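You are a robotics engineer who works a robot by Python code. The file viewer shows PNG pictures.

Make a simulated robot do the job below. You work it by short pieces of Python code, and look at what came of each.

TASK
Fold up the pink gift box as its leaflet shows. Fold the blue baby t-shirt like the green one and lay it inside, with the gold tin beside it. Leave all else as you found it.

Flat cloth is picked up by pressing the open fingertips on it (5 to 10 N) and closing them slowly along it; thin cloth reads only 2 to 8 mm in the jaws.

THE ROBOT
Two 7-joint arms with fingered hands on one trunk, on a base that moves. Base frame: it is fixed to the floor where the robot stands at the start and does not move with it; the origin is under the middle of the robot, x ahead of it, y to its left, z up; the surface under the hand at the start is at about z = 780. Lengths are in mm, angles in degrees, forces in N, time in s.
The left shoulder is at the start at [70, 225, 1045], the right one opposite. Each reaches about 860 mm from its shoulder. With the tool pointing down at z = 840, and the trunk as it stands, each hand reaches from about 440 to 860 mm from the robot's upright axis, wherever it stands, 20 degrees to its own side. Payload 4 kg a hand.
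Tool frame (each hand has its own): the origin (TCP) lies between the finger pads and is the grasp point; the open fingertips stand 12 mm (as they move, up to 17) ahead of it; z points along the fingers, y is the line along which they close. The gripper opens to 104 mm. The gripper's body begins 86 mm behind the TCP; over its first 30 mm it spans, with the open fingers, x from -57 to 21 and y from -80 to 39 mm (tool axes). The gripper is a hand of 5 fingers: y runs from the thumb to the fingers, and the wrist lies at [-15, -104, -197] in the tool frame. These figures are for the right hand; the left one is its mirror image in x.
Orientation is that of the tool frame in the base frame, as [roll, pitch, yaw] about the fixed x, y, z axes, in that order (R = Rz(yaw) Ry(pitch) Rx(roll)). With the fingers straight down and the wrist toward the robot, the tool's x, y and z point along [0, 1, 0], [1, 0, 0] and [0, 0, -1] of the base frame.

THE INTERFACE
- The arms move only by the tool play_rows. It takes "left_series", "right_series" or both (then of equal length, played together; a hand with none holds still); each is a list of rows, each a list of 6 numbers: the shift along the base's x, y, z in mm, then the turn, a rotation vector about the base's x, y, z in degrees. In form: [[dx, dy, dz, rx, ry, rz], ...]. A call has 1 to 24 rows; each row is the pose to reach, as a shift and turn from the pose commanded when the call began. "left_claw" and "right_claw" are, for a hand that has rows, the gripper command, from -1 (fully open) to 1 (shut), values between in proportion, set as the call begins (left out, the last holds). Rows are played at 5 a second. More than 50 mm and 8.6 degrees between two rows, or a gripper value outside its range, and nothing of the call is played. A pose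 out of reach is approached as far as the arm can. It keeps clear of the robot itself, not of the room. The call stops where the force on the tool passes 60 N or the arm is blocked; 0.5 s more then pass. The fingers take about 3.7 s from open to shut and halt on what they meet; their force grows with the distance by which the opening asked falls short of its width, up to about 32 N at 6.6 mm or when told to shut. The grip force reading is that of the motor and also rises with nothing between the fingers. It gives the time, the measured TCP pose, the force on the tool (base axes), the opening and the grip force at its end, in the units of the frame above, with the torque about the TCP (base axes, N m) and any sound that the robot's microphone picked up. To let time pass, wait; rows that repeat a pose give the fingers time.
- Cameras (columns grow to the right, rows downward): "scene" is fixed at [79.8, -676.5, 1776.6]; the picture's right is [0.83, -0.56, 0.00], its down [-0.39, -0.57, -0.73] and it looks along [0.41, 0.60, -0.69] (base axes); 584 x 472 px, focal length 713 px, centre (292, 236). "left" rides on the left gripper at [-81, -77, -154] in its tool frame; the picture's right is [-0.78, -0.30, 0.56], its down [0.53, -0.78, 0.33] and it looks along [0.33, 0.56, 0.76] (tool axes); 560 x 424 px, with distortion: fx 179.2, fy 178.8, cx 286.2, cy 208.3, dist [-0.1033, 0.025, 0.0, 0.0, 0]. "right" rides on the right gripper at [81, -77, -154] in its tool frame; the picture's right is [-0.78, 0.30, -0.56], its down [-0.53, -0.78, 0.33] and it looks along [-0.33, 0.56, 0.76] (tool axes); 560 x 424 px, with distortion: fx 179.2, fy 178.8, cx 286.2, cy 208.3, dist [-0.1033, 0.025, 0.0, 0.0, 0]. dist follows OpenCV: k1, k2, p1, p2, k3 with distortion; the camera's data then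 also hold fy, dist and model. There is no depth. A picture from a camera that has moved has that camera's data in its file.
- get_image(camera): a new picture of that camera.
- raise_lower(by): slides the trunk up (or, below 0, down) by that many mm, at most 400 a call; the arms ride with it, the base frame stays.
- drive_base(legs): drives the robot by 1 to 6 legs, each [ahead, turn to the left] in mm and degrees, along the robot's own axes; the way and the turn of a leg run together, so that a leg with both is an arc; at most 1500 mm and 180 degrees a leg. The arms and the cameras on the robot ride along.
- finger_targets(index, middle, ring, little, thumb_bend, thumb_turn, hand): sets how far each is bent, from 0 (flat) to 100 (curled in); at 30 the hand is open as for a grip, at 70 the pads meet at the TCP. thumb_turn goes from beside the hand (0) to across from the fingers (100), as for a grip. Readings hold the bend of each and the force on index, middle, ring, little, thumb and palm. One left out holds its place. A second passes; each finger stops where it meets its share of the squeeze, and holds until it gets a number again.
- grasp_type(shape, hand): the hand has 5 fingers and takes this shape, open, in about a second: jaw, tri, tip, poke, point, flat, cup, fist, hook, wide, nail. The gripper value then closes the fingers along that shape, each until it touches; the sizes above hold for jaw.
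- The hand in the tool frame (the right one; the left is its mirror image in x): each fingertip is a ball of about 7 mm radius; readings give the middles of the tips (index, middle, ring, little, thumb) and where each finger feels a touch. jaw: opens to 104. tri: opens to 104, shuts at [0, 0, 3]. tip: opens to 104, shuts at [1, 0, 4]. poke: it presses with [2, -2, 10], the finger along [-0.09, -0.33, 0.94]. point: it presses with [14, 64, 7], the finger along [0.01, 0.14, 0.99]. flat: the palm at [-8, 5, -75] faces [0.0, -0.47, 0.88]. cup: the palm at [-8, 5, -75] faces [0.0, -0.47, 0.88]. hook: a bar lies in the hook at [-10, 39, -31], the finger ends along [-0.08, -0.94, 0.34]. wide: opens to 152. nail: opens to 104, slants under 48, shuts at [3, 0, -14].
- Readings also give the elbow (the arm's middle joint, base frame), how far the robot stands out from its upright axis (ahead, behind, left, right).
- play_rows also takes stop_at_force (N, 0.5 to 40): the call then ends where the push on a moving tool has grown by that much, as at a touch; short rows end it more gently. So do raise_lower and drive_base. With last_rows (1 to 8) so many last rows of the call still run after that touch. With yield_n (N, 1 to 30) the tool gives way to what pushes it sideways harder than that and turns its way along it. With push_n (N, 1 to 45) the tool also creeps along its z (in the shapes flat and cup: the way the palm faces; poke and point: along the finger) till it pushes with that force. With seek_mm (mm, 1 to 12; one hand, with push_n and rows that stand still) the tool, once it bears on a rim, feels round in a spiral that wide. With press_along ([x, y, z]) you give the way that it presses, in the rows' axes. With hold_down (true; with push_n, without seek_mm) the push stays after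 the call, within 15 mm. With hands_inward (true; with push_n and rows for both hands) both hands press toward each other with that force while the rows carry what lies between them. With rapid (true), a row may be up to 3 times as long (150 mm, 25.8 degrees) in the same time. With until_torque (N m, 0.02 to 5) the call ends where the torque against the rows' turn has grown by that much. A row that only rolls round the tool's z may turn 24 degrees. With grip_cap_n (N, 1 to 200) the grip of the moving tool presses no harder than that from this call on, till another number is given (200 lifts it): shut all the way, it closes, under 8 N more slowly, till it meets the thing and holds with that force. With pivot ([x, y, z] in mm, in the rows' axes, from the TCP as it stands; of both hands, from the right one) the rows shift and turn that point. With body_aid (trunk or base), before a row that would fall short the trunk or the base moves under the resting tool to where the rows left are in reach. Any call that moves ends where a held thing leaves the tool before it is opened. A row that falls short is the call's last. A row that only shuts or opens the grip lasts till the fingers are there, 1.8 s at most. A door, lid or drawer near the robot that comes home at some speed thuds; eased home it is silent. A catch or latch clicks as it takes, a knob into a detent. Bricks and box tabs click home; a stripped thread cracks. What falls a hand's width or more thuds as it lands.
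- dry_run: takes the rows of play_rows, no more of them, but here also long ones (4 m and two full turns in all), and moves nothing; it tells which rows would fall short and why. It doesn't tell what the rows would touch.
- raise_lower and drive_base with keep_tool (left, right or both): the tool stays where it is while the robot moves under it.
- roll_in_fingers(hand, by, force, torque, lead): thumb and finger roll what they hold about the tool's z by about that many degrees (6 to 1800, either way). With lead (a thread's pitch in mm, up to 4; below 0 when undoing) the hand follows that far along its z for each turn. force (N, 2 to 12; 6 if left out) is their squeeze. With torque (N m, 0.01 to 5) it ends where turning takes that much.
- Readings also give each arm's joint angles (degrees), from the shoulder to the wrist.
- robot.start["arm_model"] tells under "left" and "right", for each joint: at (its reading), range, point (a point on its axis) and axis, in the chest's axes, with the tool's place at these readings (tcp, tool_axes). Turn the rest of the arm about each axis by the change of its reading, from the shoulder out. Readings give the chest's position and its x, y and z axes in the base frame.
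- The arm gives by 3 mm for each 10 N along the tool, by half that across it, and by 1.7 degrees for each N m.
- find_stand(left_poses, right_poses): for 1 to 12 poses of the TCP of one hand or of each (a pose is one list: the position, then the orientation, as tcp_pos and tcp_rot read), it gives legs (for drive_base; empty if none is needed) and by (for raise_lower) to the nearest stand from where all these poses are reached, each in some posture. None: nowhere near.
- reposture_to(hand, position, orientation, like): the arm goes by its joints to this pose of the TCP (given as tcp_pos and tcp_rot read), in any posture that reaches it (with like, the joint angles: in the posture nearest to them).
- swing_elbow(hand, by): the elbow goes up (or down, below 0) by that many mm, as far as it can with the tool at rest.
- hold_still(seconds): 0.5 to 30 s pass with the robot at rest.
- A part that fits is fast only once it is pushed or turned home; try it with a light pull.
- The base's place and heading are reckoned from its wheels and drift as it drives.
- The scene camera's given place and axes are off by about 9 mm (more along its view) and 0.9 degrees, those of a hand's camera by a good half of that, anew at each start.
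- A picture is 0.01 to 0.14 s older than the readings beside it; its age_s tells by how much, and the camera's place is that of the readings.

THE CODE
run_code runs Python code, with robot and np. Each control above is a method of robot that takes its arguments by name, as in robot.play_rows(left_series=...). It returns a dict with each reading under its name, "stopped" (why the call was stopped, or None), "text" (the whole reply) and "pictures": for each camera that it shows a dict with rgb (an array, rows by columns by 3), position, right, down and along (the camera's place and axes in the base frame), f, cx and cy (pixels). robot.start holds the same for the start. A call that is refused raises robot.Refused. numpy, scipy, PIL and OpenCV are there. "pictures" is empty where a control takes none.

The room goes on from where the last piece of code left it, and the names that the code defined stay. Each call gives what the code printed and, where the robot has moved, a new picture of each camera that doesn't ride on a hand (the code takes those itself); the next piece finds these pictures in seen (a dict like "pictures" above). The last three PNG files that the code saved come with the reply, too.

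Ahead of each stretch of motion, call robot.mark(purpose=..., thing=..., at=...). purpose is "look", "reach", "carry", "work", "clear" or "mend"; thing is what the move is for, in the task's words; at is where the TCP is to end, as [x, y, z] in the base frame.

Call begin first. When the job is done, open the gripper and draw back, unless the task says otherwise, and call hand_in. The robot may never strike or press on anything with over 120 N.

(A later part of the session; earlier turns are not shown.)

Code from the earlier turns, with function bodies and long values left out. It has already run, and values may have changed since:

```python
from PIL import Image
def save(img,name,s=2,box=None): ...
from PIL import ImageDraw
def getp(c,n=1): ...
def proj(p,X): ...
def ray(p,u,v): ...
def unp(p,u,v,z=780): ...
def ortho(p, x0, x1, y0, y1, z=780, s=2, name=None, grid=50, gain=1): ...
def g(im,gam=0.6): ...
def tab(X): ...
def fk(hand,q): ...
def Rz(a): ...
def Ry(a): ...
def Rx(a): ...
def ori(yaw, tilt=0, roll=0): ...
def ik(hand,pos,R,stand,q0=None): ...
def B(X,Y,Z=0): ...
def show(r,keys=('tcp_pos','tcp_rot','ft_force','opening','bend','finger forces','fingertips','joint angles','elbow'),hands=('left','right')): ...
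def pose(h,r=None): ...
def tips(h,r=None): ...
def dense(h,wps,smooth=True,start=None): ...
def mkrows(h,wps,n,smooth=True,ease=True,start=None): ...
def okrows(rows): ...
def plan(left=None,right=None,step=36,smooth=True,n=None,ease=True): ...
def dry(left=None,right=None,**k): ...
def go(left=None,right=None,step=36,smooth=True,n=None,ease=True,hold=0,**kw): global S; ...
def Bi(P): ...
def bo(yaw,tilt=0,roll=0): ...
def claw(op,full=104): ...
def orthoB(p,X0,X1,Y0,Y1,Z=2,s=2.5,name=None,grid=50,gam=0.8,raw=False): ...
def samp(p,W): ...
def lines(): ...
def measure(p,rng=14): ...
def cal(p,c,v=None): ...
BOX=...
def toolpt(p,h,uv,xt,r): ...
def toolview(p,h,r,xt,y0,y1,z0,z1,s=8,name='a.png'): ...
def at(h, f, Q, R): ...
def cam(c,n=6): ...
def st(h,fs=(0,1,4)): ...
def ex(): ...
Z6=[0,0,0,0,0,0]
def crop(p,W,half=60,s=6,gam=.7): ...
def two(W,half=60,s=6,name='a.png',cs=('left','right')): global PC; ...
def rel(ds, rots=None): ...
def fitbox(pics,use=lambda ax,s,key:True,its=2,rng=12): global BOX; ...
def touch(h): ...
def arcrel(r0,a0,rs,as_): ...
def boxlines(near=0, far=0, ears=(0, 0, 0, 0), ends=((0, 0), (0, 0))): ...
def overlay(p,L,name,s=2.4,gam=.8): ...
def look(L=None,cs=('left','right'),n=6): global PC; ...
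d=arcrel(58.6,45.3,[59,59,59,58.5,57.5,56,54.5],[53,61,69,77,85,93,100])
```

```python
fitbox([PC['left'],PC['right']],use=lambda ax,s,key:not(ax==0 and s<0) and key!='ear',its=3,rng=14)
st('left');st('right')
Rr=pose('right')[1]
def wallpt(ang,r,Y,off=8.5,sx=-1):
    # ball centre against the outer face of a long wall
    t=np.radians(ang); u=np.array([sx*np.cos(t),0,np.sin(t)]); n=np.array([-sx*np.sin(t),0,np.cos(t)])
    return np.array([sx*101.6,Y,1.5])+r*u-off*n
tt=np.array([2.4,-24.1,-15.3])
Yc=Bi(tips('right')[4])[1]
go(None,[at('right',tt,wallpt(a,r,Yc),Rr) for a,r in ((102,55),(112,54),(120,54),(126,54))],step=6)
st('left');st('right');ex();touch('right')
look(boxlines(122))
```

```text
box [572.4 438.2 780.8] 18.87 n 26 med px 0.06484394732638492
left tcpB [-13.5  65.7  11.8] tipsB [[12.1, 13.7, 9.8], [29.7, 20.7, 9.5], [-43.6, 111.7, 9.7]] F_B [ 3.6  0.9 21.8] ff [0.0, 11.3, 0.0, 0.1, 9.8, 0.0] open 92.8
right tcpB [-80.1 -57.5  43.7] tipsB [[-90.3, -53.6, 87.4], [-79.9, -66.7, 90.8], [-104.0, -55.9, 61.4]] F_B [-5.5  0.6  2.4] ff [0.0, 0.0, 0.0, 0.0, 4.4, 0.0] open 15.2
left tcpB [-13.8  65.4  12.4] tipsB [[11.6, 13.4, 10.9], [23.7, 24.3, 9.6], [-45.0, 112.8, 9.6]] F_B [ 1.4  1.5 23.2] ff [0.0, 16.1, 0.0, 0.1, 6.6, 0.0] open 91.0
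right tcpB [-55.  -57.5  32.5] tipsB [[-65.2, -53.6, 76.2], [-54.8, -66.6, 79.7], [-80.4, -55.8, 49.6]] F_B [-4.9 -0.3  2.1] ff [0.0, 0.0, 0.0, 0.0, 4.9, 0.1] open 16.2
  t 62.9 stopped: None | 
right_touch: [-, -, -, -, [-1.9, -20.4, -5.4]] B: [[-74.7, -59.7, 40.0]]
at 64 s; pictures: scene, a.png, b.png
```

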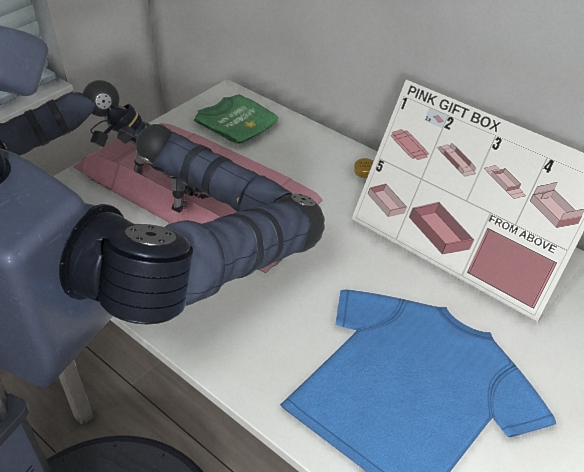

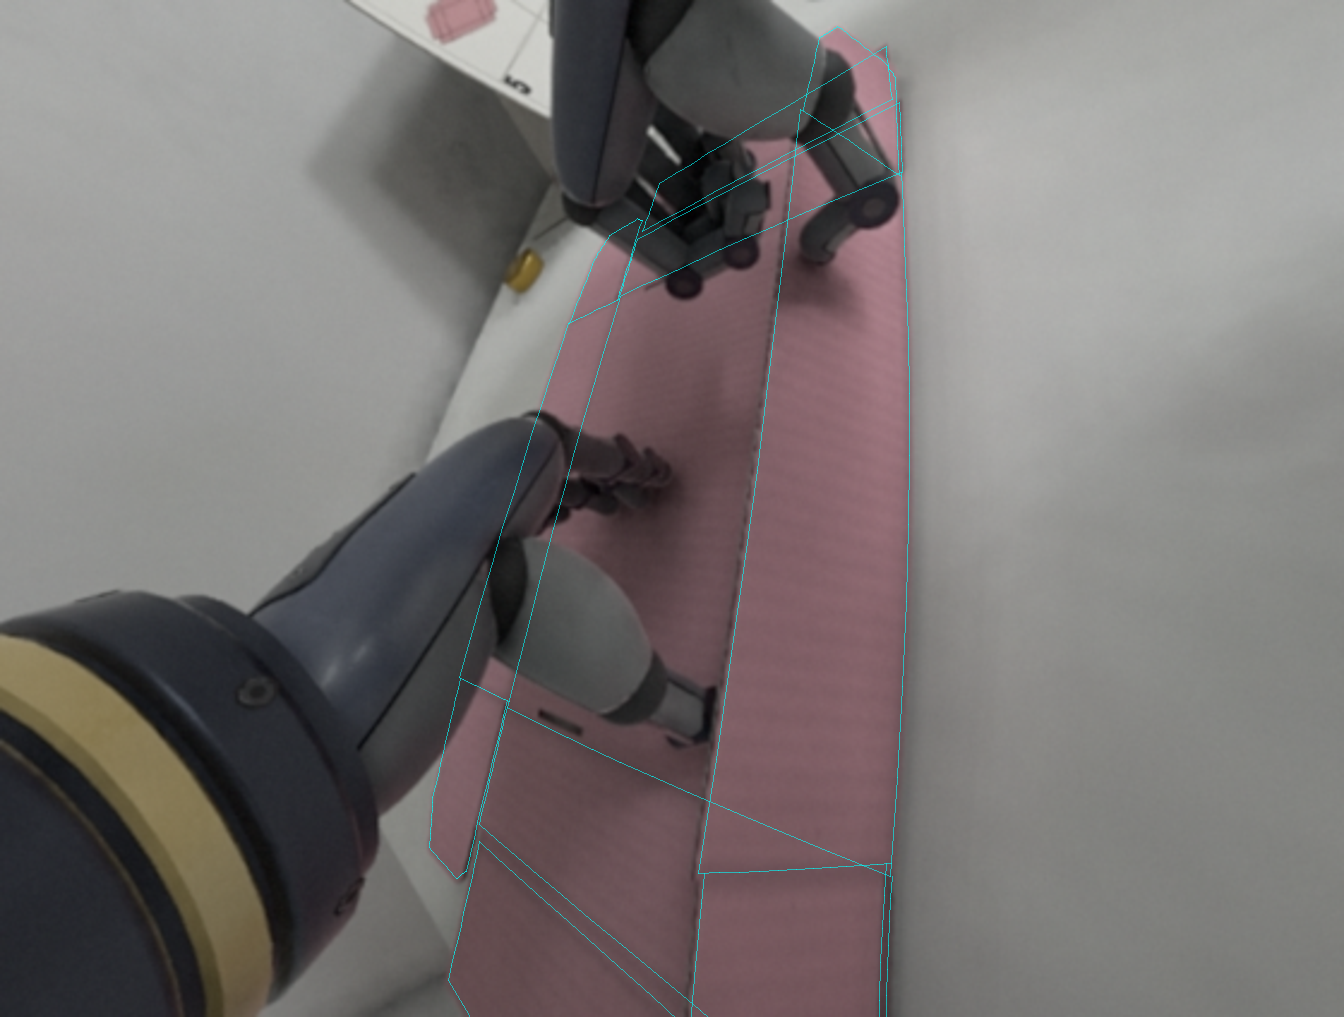

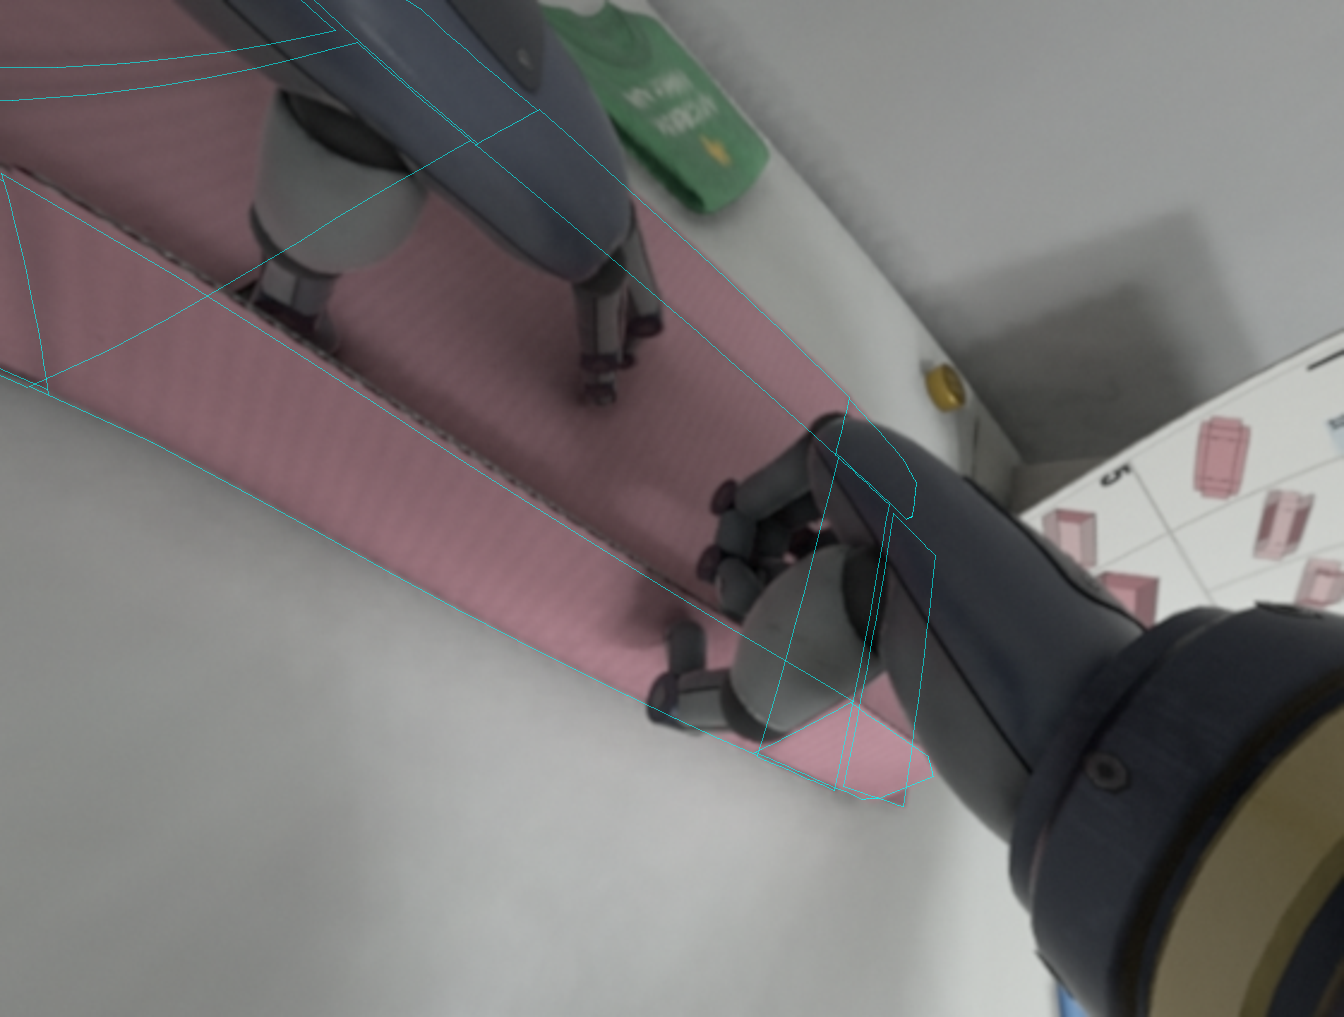

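```python
go(None,[at('right',tt,wallpt(a,r,Yc),Rr) for a,r in ((112,54),(98,54),(85,54))],step=9)
st('right');ex();touch('right')
look(boxlines(90))
```

```text
right tcpB [-89.5 -58.1  35.8] tipsB [[-99.8, -54.2, 79.5], [-89.5, -67.3, 82.9], [-112.9, -56.2, 54.0]] F_B [-2.7 -1.9  0.8] ff [0.0, 0.1, 0.0, 0.1, 1.0, 0.1] open 15.0
  t 68.5 stopped: None | 
right_touch: [-, -, -, -, [2.1, -18.5, -16.1]] B: [[-106.3, -56.3, 53.7]]
at 70 s; pictures: scene, a.png, b.png
```

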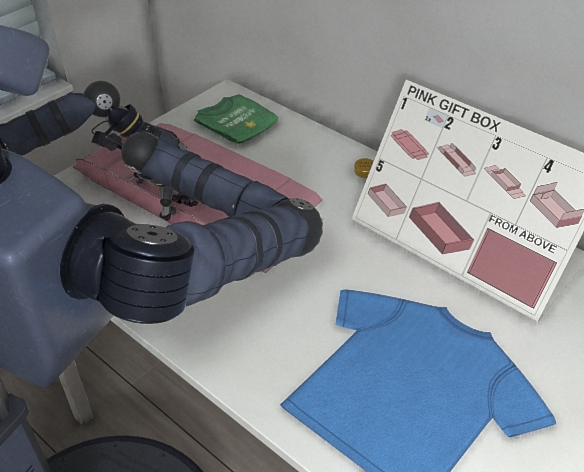

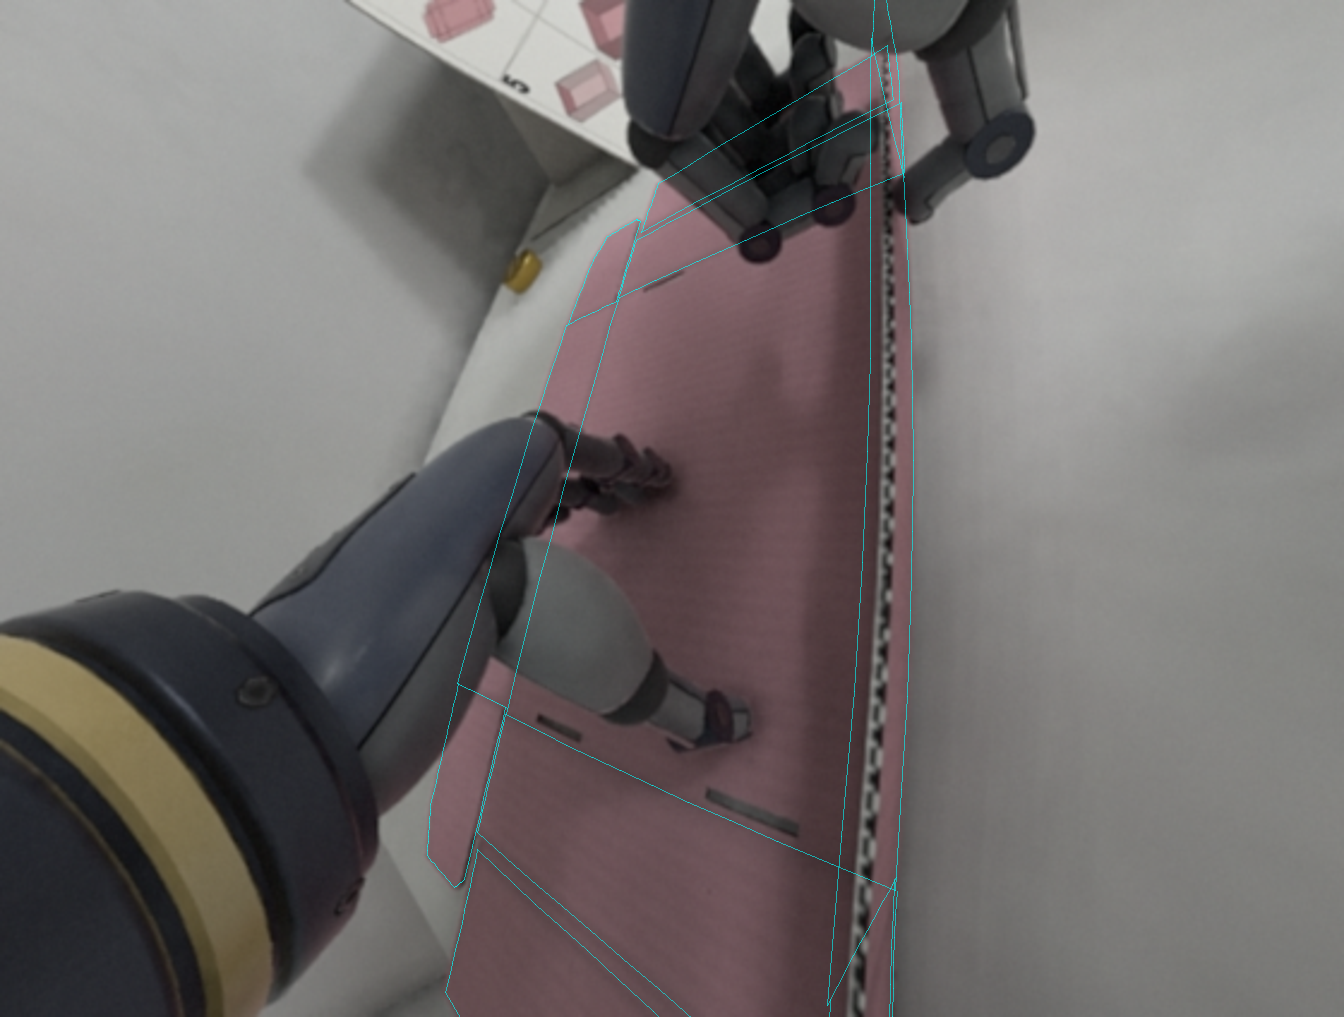

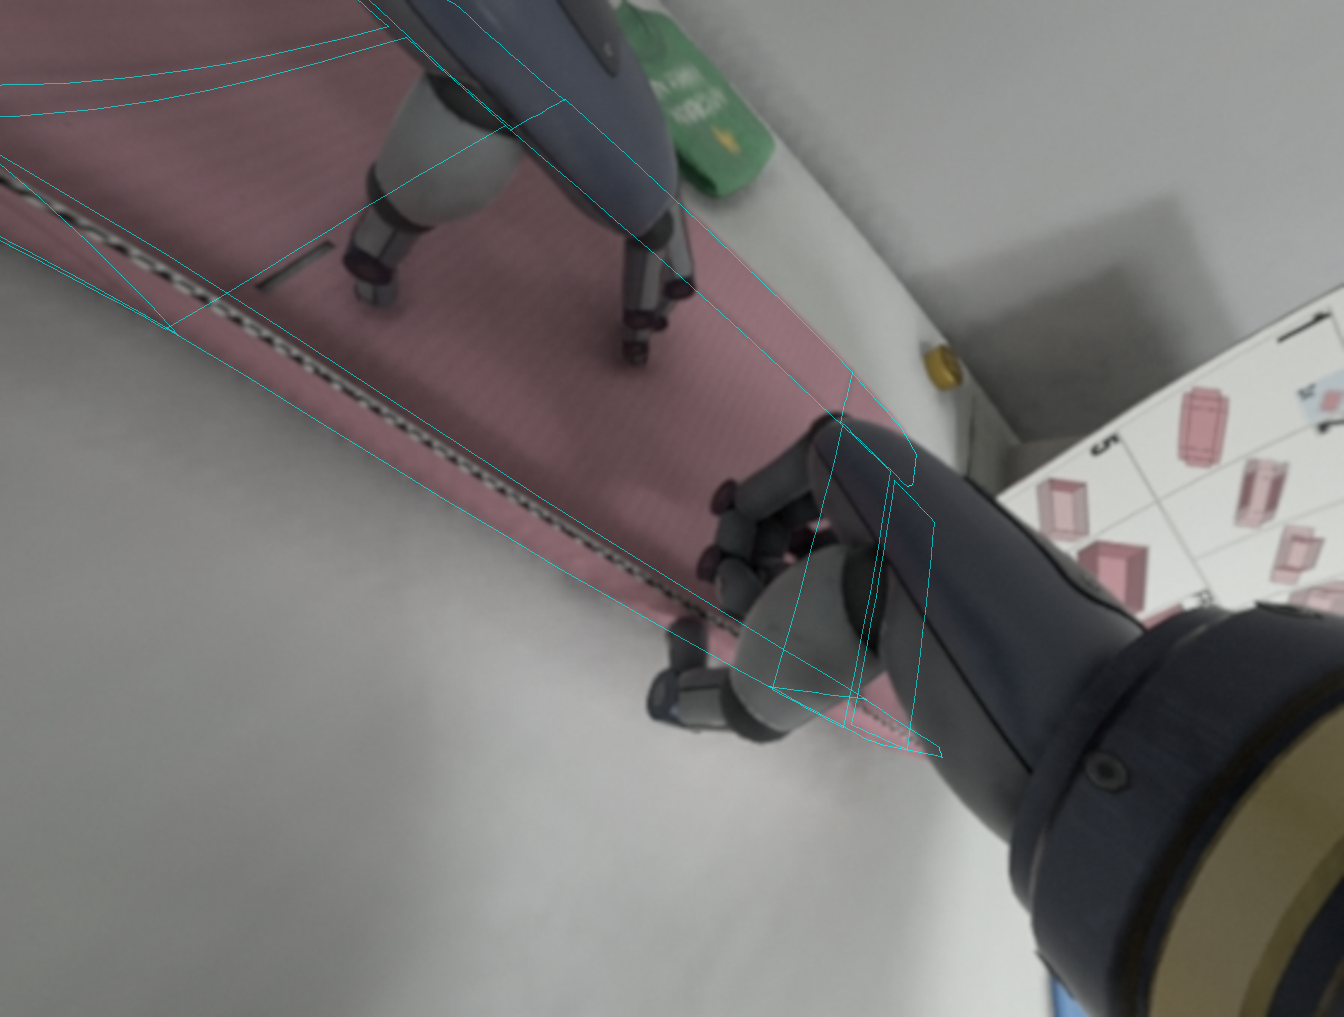

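```python
robot.mark(purpose='reach',thing='pink gift box, hold the base on its centre line',at=B(-14,60,12).round().tolist())
p=Bi(pose('left')[0])
go([(B(p[0],p[1],24),pose('left')[1]),(B(-14,60,26),bo(-80)),(B(-14,60,16),bo(-85))],[at('right',tt,wallpt(74,54,Yc),Rr)],step=30)
S=robot.play_rows(left_series=[Z6]*3,push_n=20,hold_down=True)
st('left');st('right');ex()
PC={c:cam(c) for c in ('left','right')}
fitbox([PC['left'],PC['right']],use=lambda ax,s,key:not(ax==0 and s<0) and key!='ear',its=2,rng=12)
robot.mark(purpose='work',thing='pink gift box, set the near long wall',at=B(-42,-57,25).round().tolist())
go(None,[at('right',tt,wallpt(a,r,-60),Rr) for a,r in ((90,55),(105,55),(120,56),(132,57),(142,57))],step=10)
st('left');st('right');ex();touch('right')
look(boxlines(140))
```

```text
left tcpB [-15.   63.7  12.4] tipsB [[-15.5, 5.8, 10.4], [1.2, 5.0, 9.2], [-21.0, 122.3, 9.1]] F_B [ 1.2  6.8 20.1] ff [0.1, 19.6, 0.1, 0.0, 0.2, 0.0] open 104.0
right tcpB [-101.4  -58.3   33.7] tipsB [[-111.5, -54.3, 77.5], [-101.1, -67.4, 80.8], [-124.7, -56.3, 52.0]] F_B [0.1 0.4 0.3] ff [0.1, 0.0, 0.0, 0.0, 0.7, 0.0] open 15.0
  t 73.3 stopped: None | 
box [572.5 436.3 780.8] 19.32 n 30 med px 0.12228388207949675
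left tcpB [-15.   64.3  12. ] tipsB [[-16.1, 6.4, 9.9], [2.6, 4.9, 10.2], [-20.3, 123.0, 8.8]] F_B [ 1.8  4.8 19.9] ff [0.1, 19.4, 0.0, 0.0, 0.5, 0.0] open 104.0
right tcpB [-42.8 -62.5  28.1] tipsB [[-52.8, -58.5, 71.9], [-42.5, -71.6, 75.2], [-67.9, -60.7, 45.4]] F_B [-9.2 -0.5  3.5] ff [0.1, 0.0, 0.0, 0.0, 7.4, 0.1] open 16.5
  t 75.1 stopped: None | 
right_touch: [-, -, -, -, [-2.2, -22.7, -5.2]] B: [[-64.8, -64.8, 35.7]]
at 75 s; pictures: scene, a.png, b.png
```

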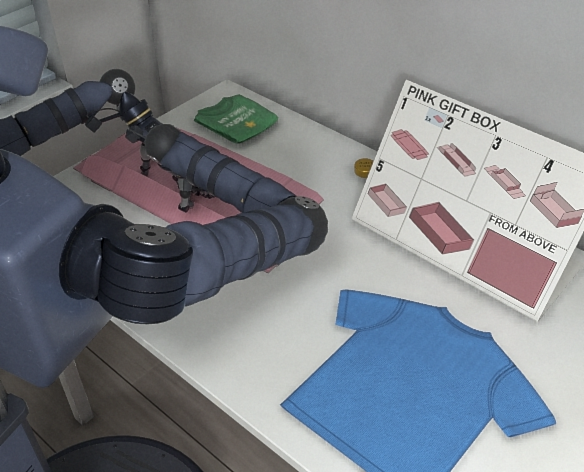

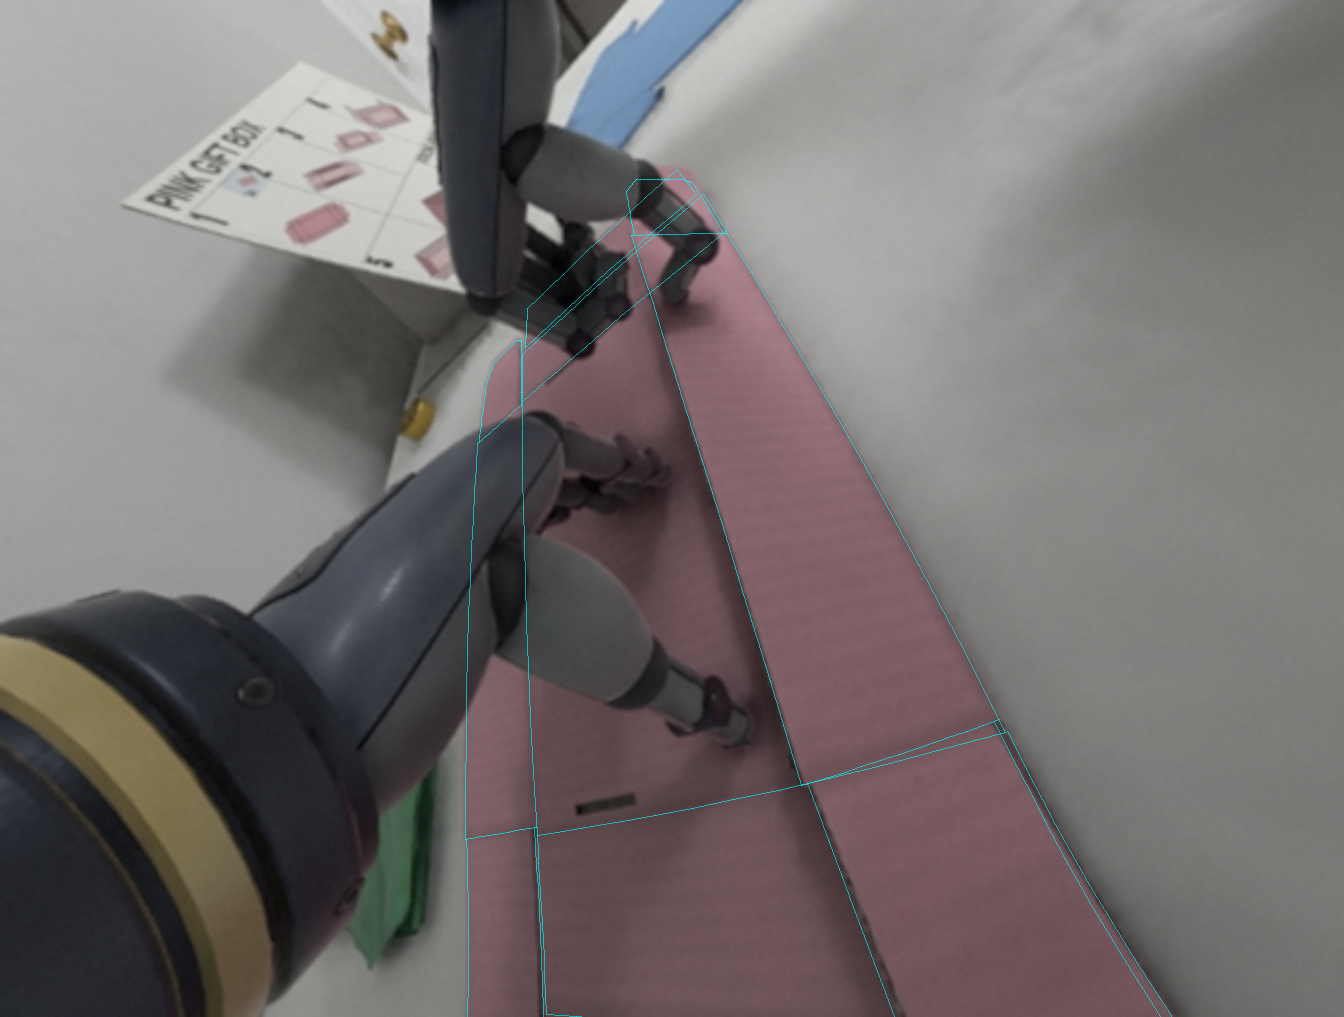

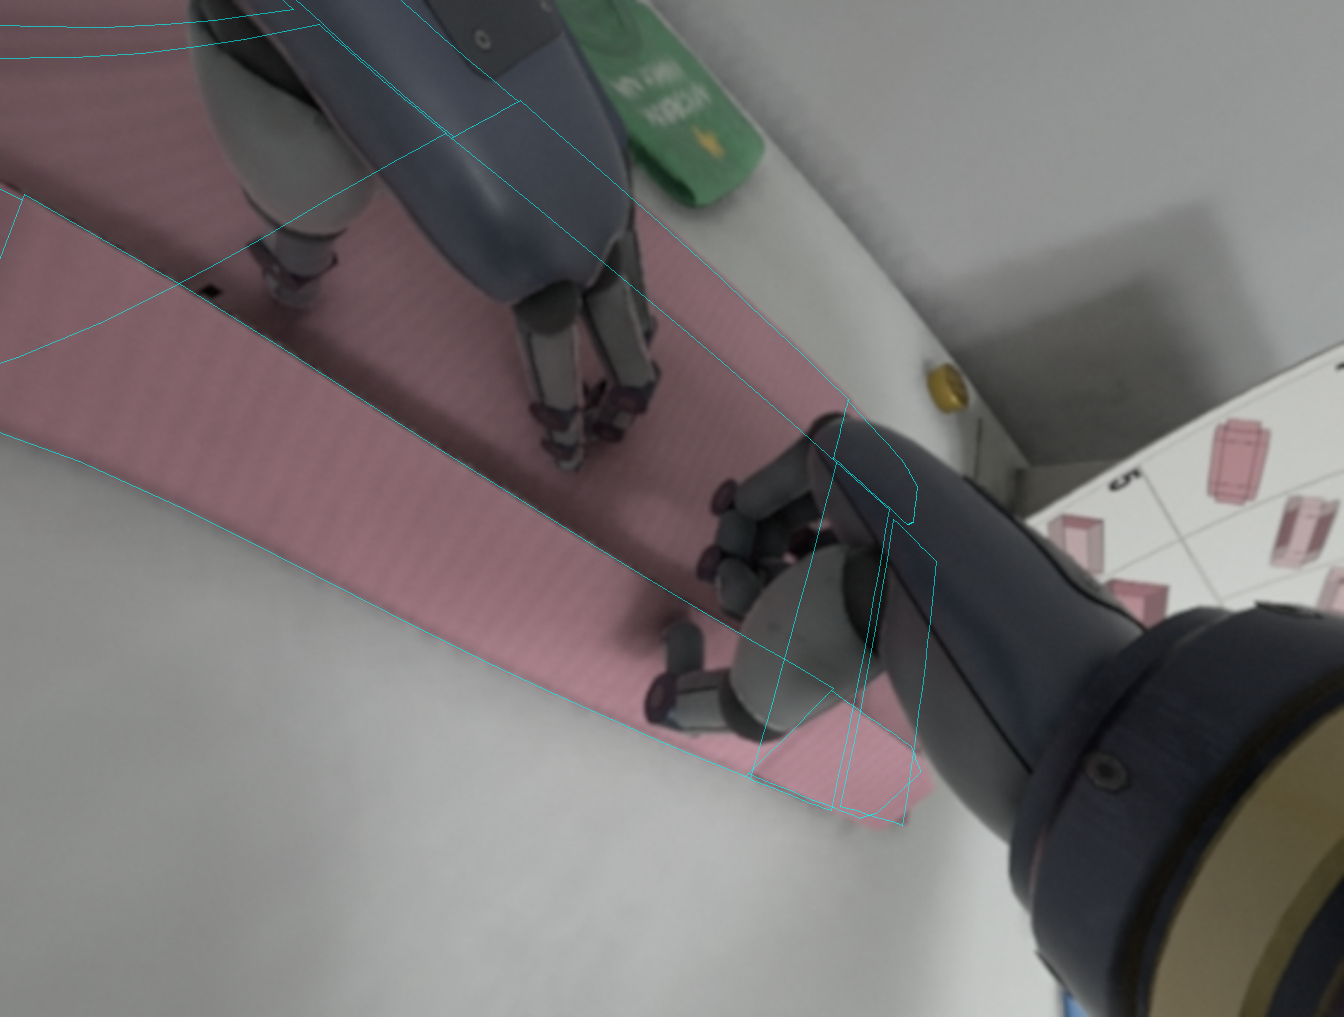

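```python
go(None,[at('right',tt,wallpt(a,r,-60),Rr) for a,r in ((125,56),(105,55),(88,55))],step=10)
st('right');ex();touch('right')
if S['right_finger forces'][4]>0.3:
    go(None,[at('right',tt,wallpt(a,r,-60),Rr) for a,r in ((76,55),)],step=7)
    st('right');ex();touch('right')
look(boxlines(85))
```

```text
right tcpB [-87.  -61.7  35.6] tipsB [[-97.1, -57.7, 79.4], [-86.8, -70.8, 82.7], [-110.9, -60.3, 53.6]] F_B [ 0.4 -0.6  0.1] ff [0.0, 0.0, 0.1, 0.0, 1.2, 0.0] open 15.0
  t 77.3 stopped: None | 
right_touch: [-, -, -, -, [2.2, -18.5, -16.2]] B: [[-103.7, -59.7, 53.7]]
right tcpB [-100.2  -62.5   34.1] tipsB [[-110.3, -58.5, 77.9], [-100.0, -71.6, 81.2], [-124.1, -61.0, 52.1]] F_B [ 0.1 -0.7  0.7] ff [0.0, 0.0, 0.0, 0.1, 0.1, 0.0] open 15.0
  t 78.3 stopped: None |
at 80 s; pictures: scene, a.png, b.png
```

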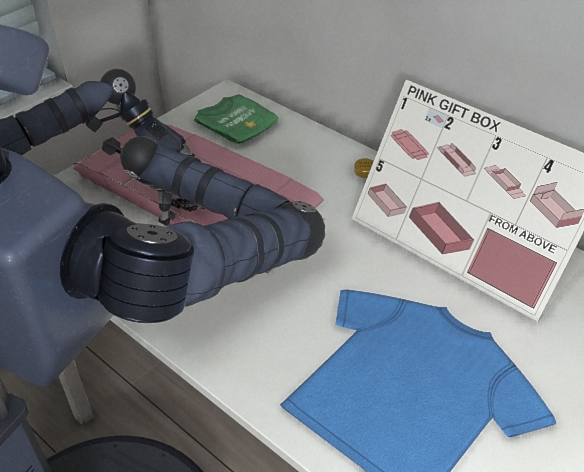

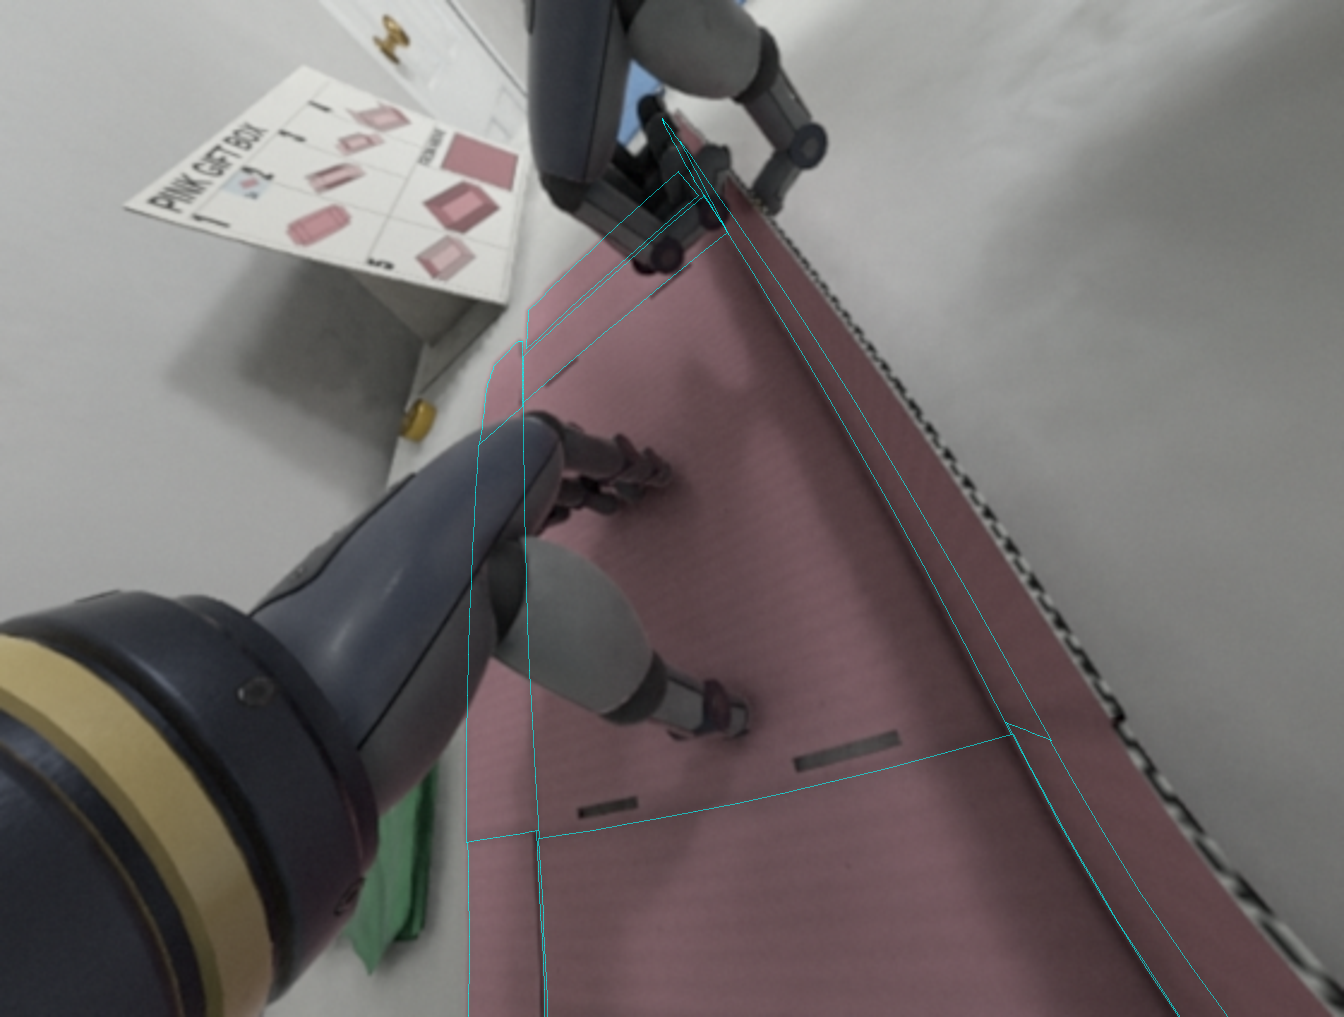

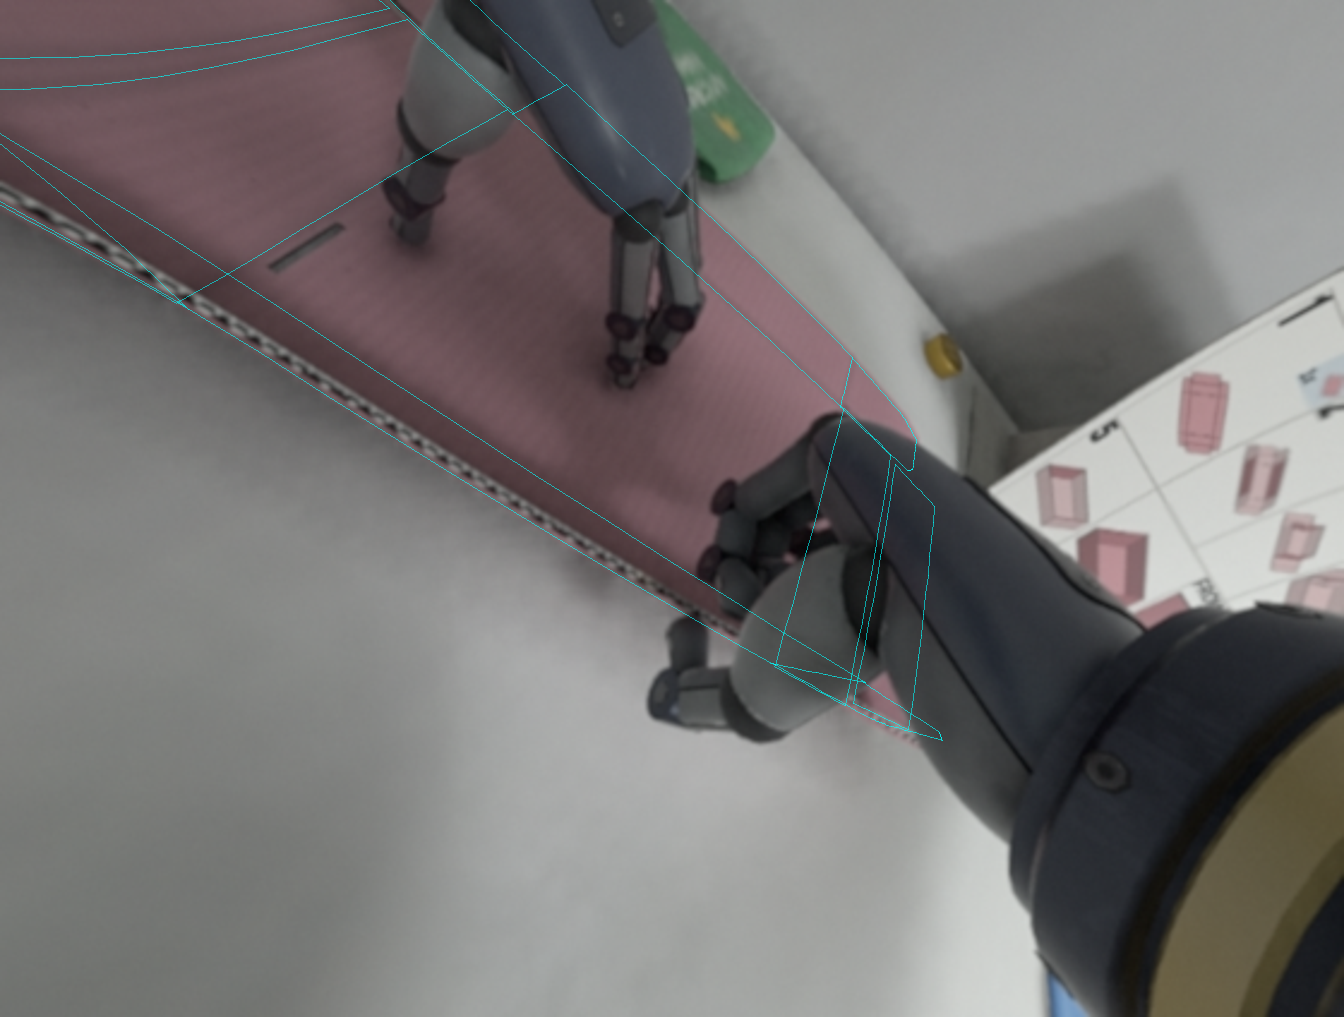

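```python
ti=np.array([1.7,24.5,-13.4]); Rf=bo(3,6)
robot.mark(purpose='reach',thing='pink gift box, far long wall',at=at('right',ti,(178,-68,12),Rf)[0].round().tolist())
p=Bi(pose('right')[0])
W=[(B(p[0]-3,p[1],p[2]+30),Rr),(B(p[0]+50,-66,85),Rr),at('right',ti,(150,-68,60),Rf),at('right',ti,(178,-68,32),Rf)]
go(None,W,step=30,right_claw=claw(34))
print(S['right_fingertips'],S['right_opening'])
S=robot.finger_targets(thumb_turn=45,hand='right')
print(S['right_fingertips'],S['right_bend'])
st('left');st('right');ex();print(S['right_joint angles'])
PC={c:cam(c) for c in ('left','right')}
fitbox([PC['left'],PC['right']],use=lambda ax,s,key:not(ax==0 and s<0) and key!='ear',its=2,rng=12)
st('right')
look(boxlines(74))
```

```text
[[2.1, 23.9, -13.9], [-9.0, -4.8, -46.9], [-25.2, -6.7, -55.0], [-36.2, -8.8, -62.2], [1.6, -25.6, -15.3]] 34.0
[[2.1, 23.9, -13.9], [-9.0, -4.8, -46.9], [-25.2, -6.7, -55.0], [-36.2, -8.8, -62.2], [41.1, -25.5, -23.3]] [69.0, 93.0, 95.0, 96.0, 49.0, 72.0]
left tcpB [-14.   62.6  12.1] tipsB [[-15.2, 4.7, 10.3], [2.1, 5.1, 9.1], [-19.2, 123.1, 9.2]] F_B [ 1.3  1.5 19.8] ff [0.1, 20.0, 0.0, 0.0, 0.5, 0.0] open 97.8
right tcpB [155.5 -71.2  17.2] tipsB [[177.6, -67.8, 33.6], [146.1, -80.6, 63.4], [125.4, -31.6, 37.6]] F_B [-1.1 -1.5 -0.3] ff [0.0, 0.1, 0.1, 0.1, 0.0, 0.1] open 48.8
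  t 83.9 stopped: None | 
[69.0, 8.2, -81.5, 60.7, 29.3, -64.4, 69.1]
box [573.5 435.1 780.8] 19.41 n 36 med px 0.3207073777743751
right tcpB [154.9 -70.   17.2] tipsB [[177.0, -66.7, 33.6], [145.5, -79.4, 63.4], [124.9, -30.4, 37.6]] F_B [-1.1 -1.5 -0.3] ff [0.0, 0.1, 0.1, 0.1, 0.0, 0.1] open 48.8
at 87 s; pictures: scene, a.png, b.png
```

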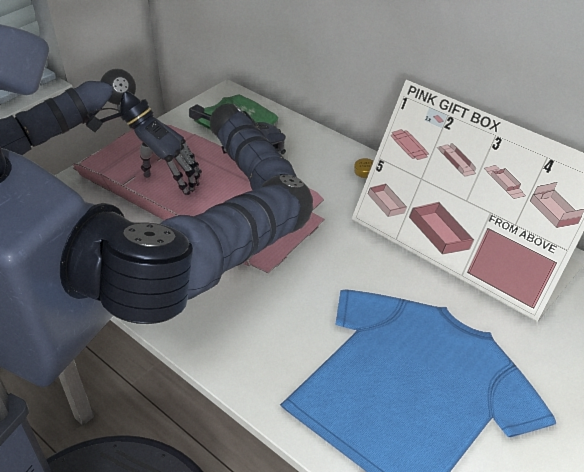

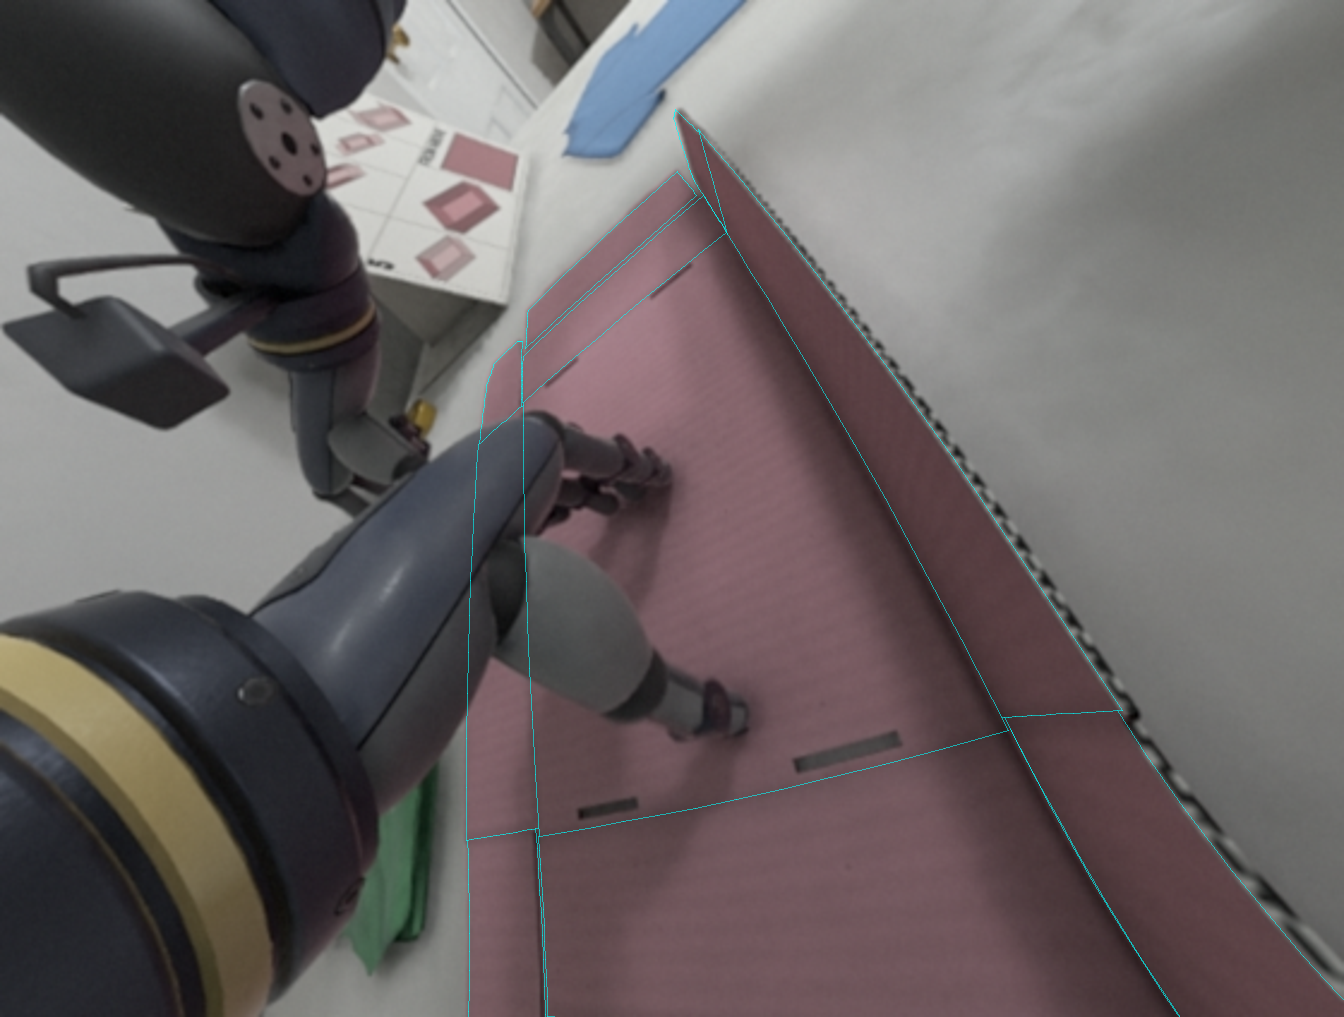

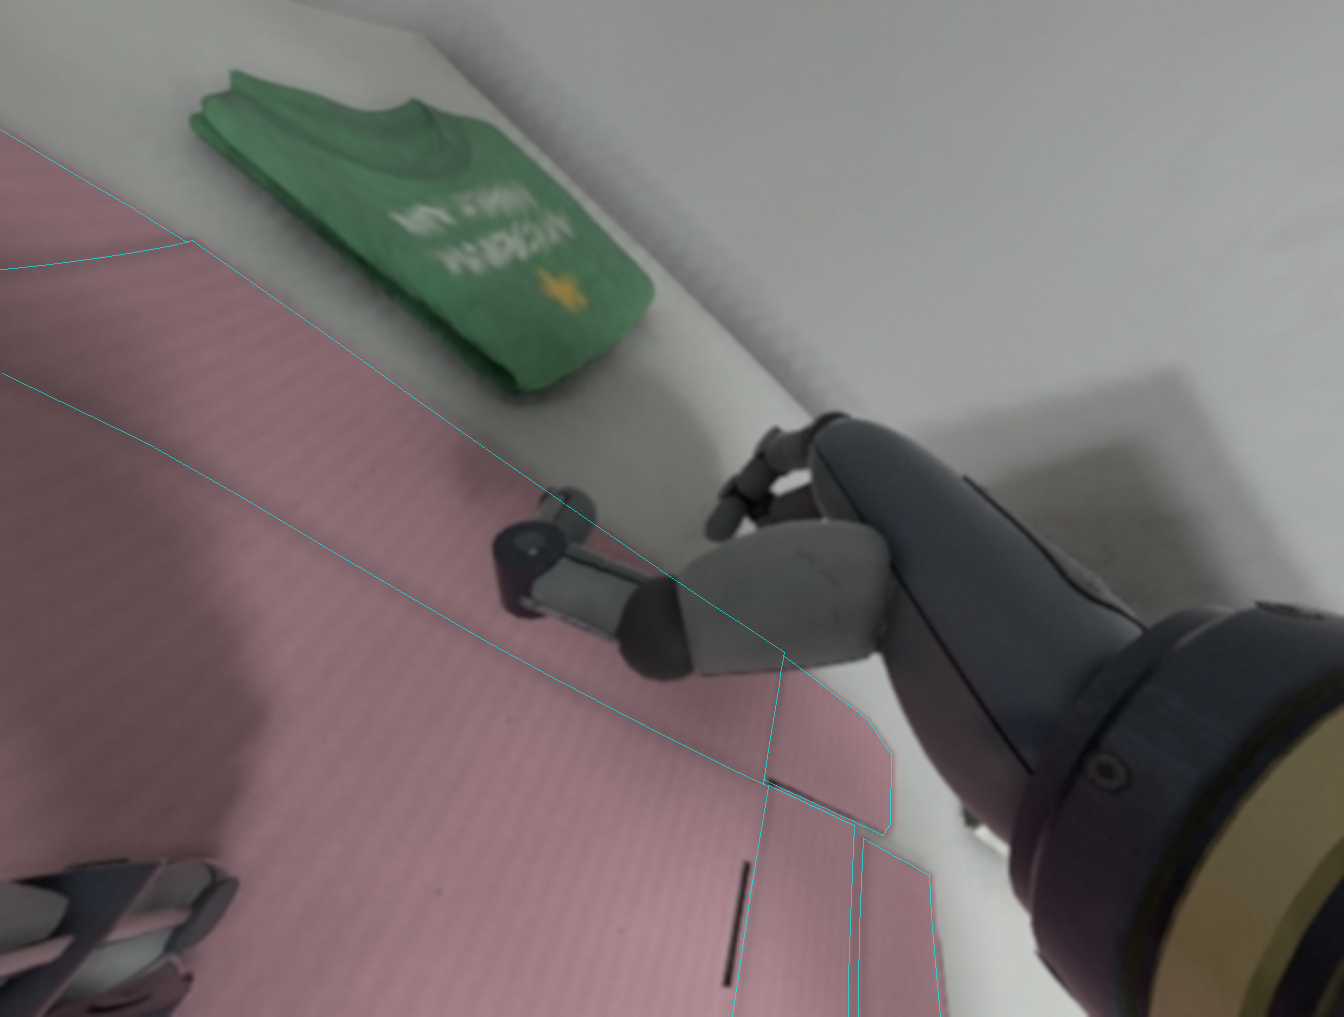

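```python
PG=PC['right']
S=robot.finger_targets(thumb_turn=22,hand='right')
print(S['right_fingertips'])
go(None,[at('right',0,(177,-70,12),Rf)],step=8)
S=robot.play_rows(right_series=[Z6]*5,push_n=4,press_along=[0,0,-1])
st('right');touch('right');ex()
```

```text
[[2.1, 23.9, -13.9], [-9.0, -4.8, -46.9], [-25.2, -6.7, -55.0], [-36.1, -7.9, -61.4], [76.3, -11.2, -57.0]]
right tcpB [155.2 -73.2 -10.9] tipsB [[177.1, -70.5, 7.2], [145.8, -82.8, 35.2], [134.2, 2.7, 45.2]] F_B [-0.2 -1.   3.9] ff [4.5, 0.1, 0.0, 0.0, 0.0, 0.1] open 77.5
right_touch: [[6.0, 20.6, -7.2], -, -, -, -] B: [[174.6, -66.2, -1.4]]
  t 92.8 stopped: None |
at 93 s; pictures: scene
```

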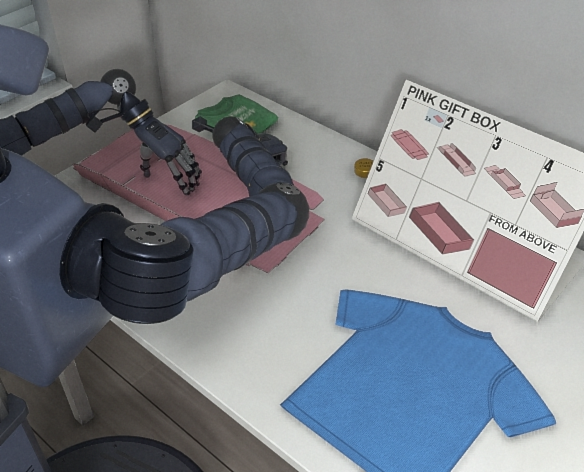

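```python
robot.mark(purpose='work',thing='pink gift box, fold the far long wall up',at=B(62,-73,35).round().tolist())
S=robot.play_rows(right_series=rel([[-4,0,0],[-8,0,0],[-12,0,0],[-15,0,0],[-16.5,0,0]]))
st('left');st('right');ex();touch('right')
if S['right_finger forces'][0]>9:
    S=robot.play_rows(right_series=rel([[0,0,2.5],[-0.2,0,5],[-0.4,0,8],[-0.7,0,11]]))
    st('left');st('right');ex();touch('right')
two(tips('right')[0],half=80,s=5,cs=('right',))
```

```text
left tcpB [-14.4  64.1  12.1] tipsB [[-15.7, 6.2, 10.3], [1.6, 6.5, 9.1], [-19.4, 119.9, 9.6]] F_B [ 0.2  2.5 19.9] ff [0.1, 20.3, 0.1, 0.1, 0.6, 0.0] open 93.2
right tcpB [140.6 -72.5  -9.7] tipsB [[167.9, -70.2, 7.6], [131.1, -82.2, 36.4], [119.6, 2.2, 46.1]] F_B [6.7 0.9 4.6] ff [8.5, 0.0, 0.0, 0.1, 0.1, 0.0] open 80.8
  t 94.4 stopped: None | 
right_touch: [[2.1, 26.1, -8.5], -, -, -, -] B: [[165.5, -69.2, 1.7]]
at 95 s; pictures: scene, a.png
```

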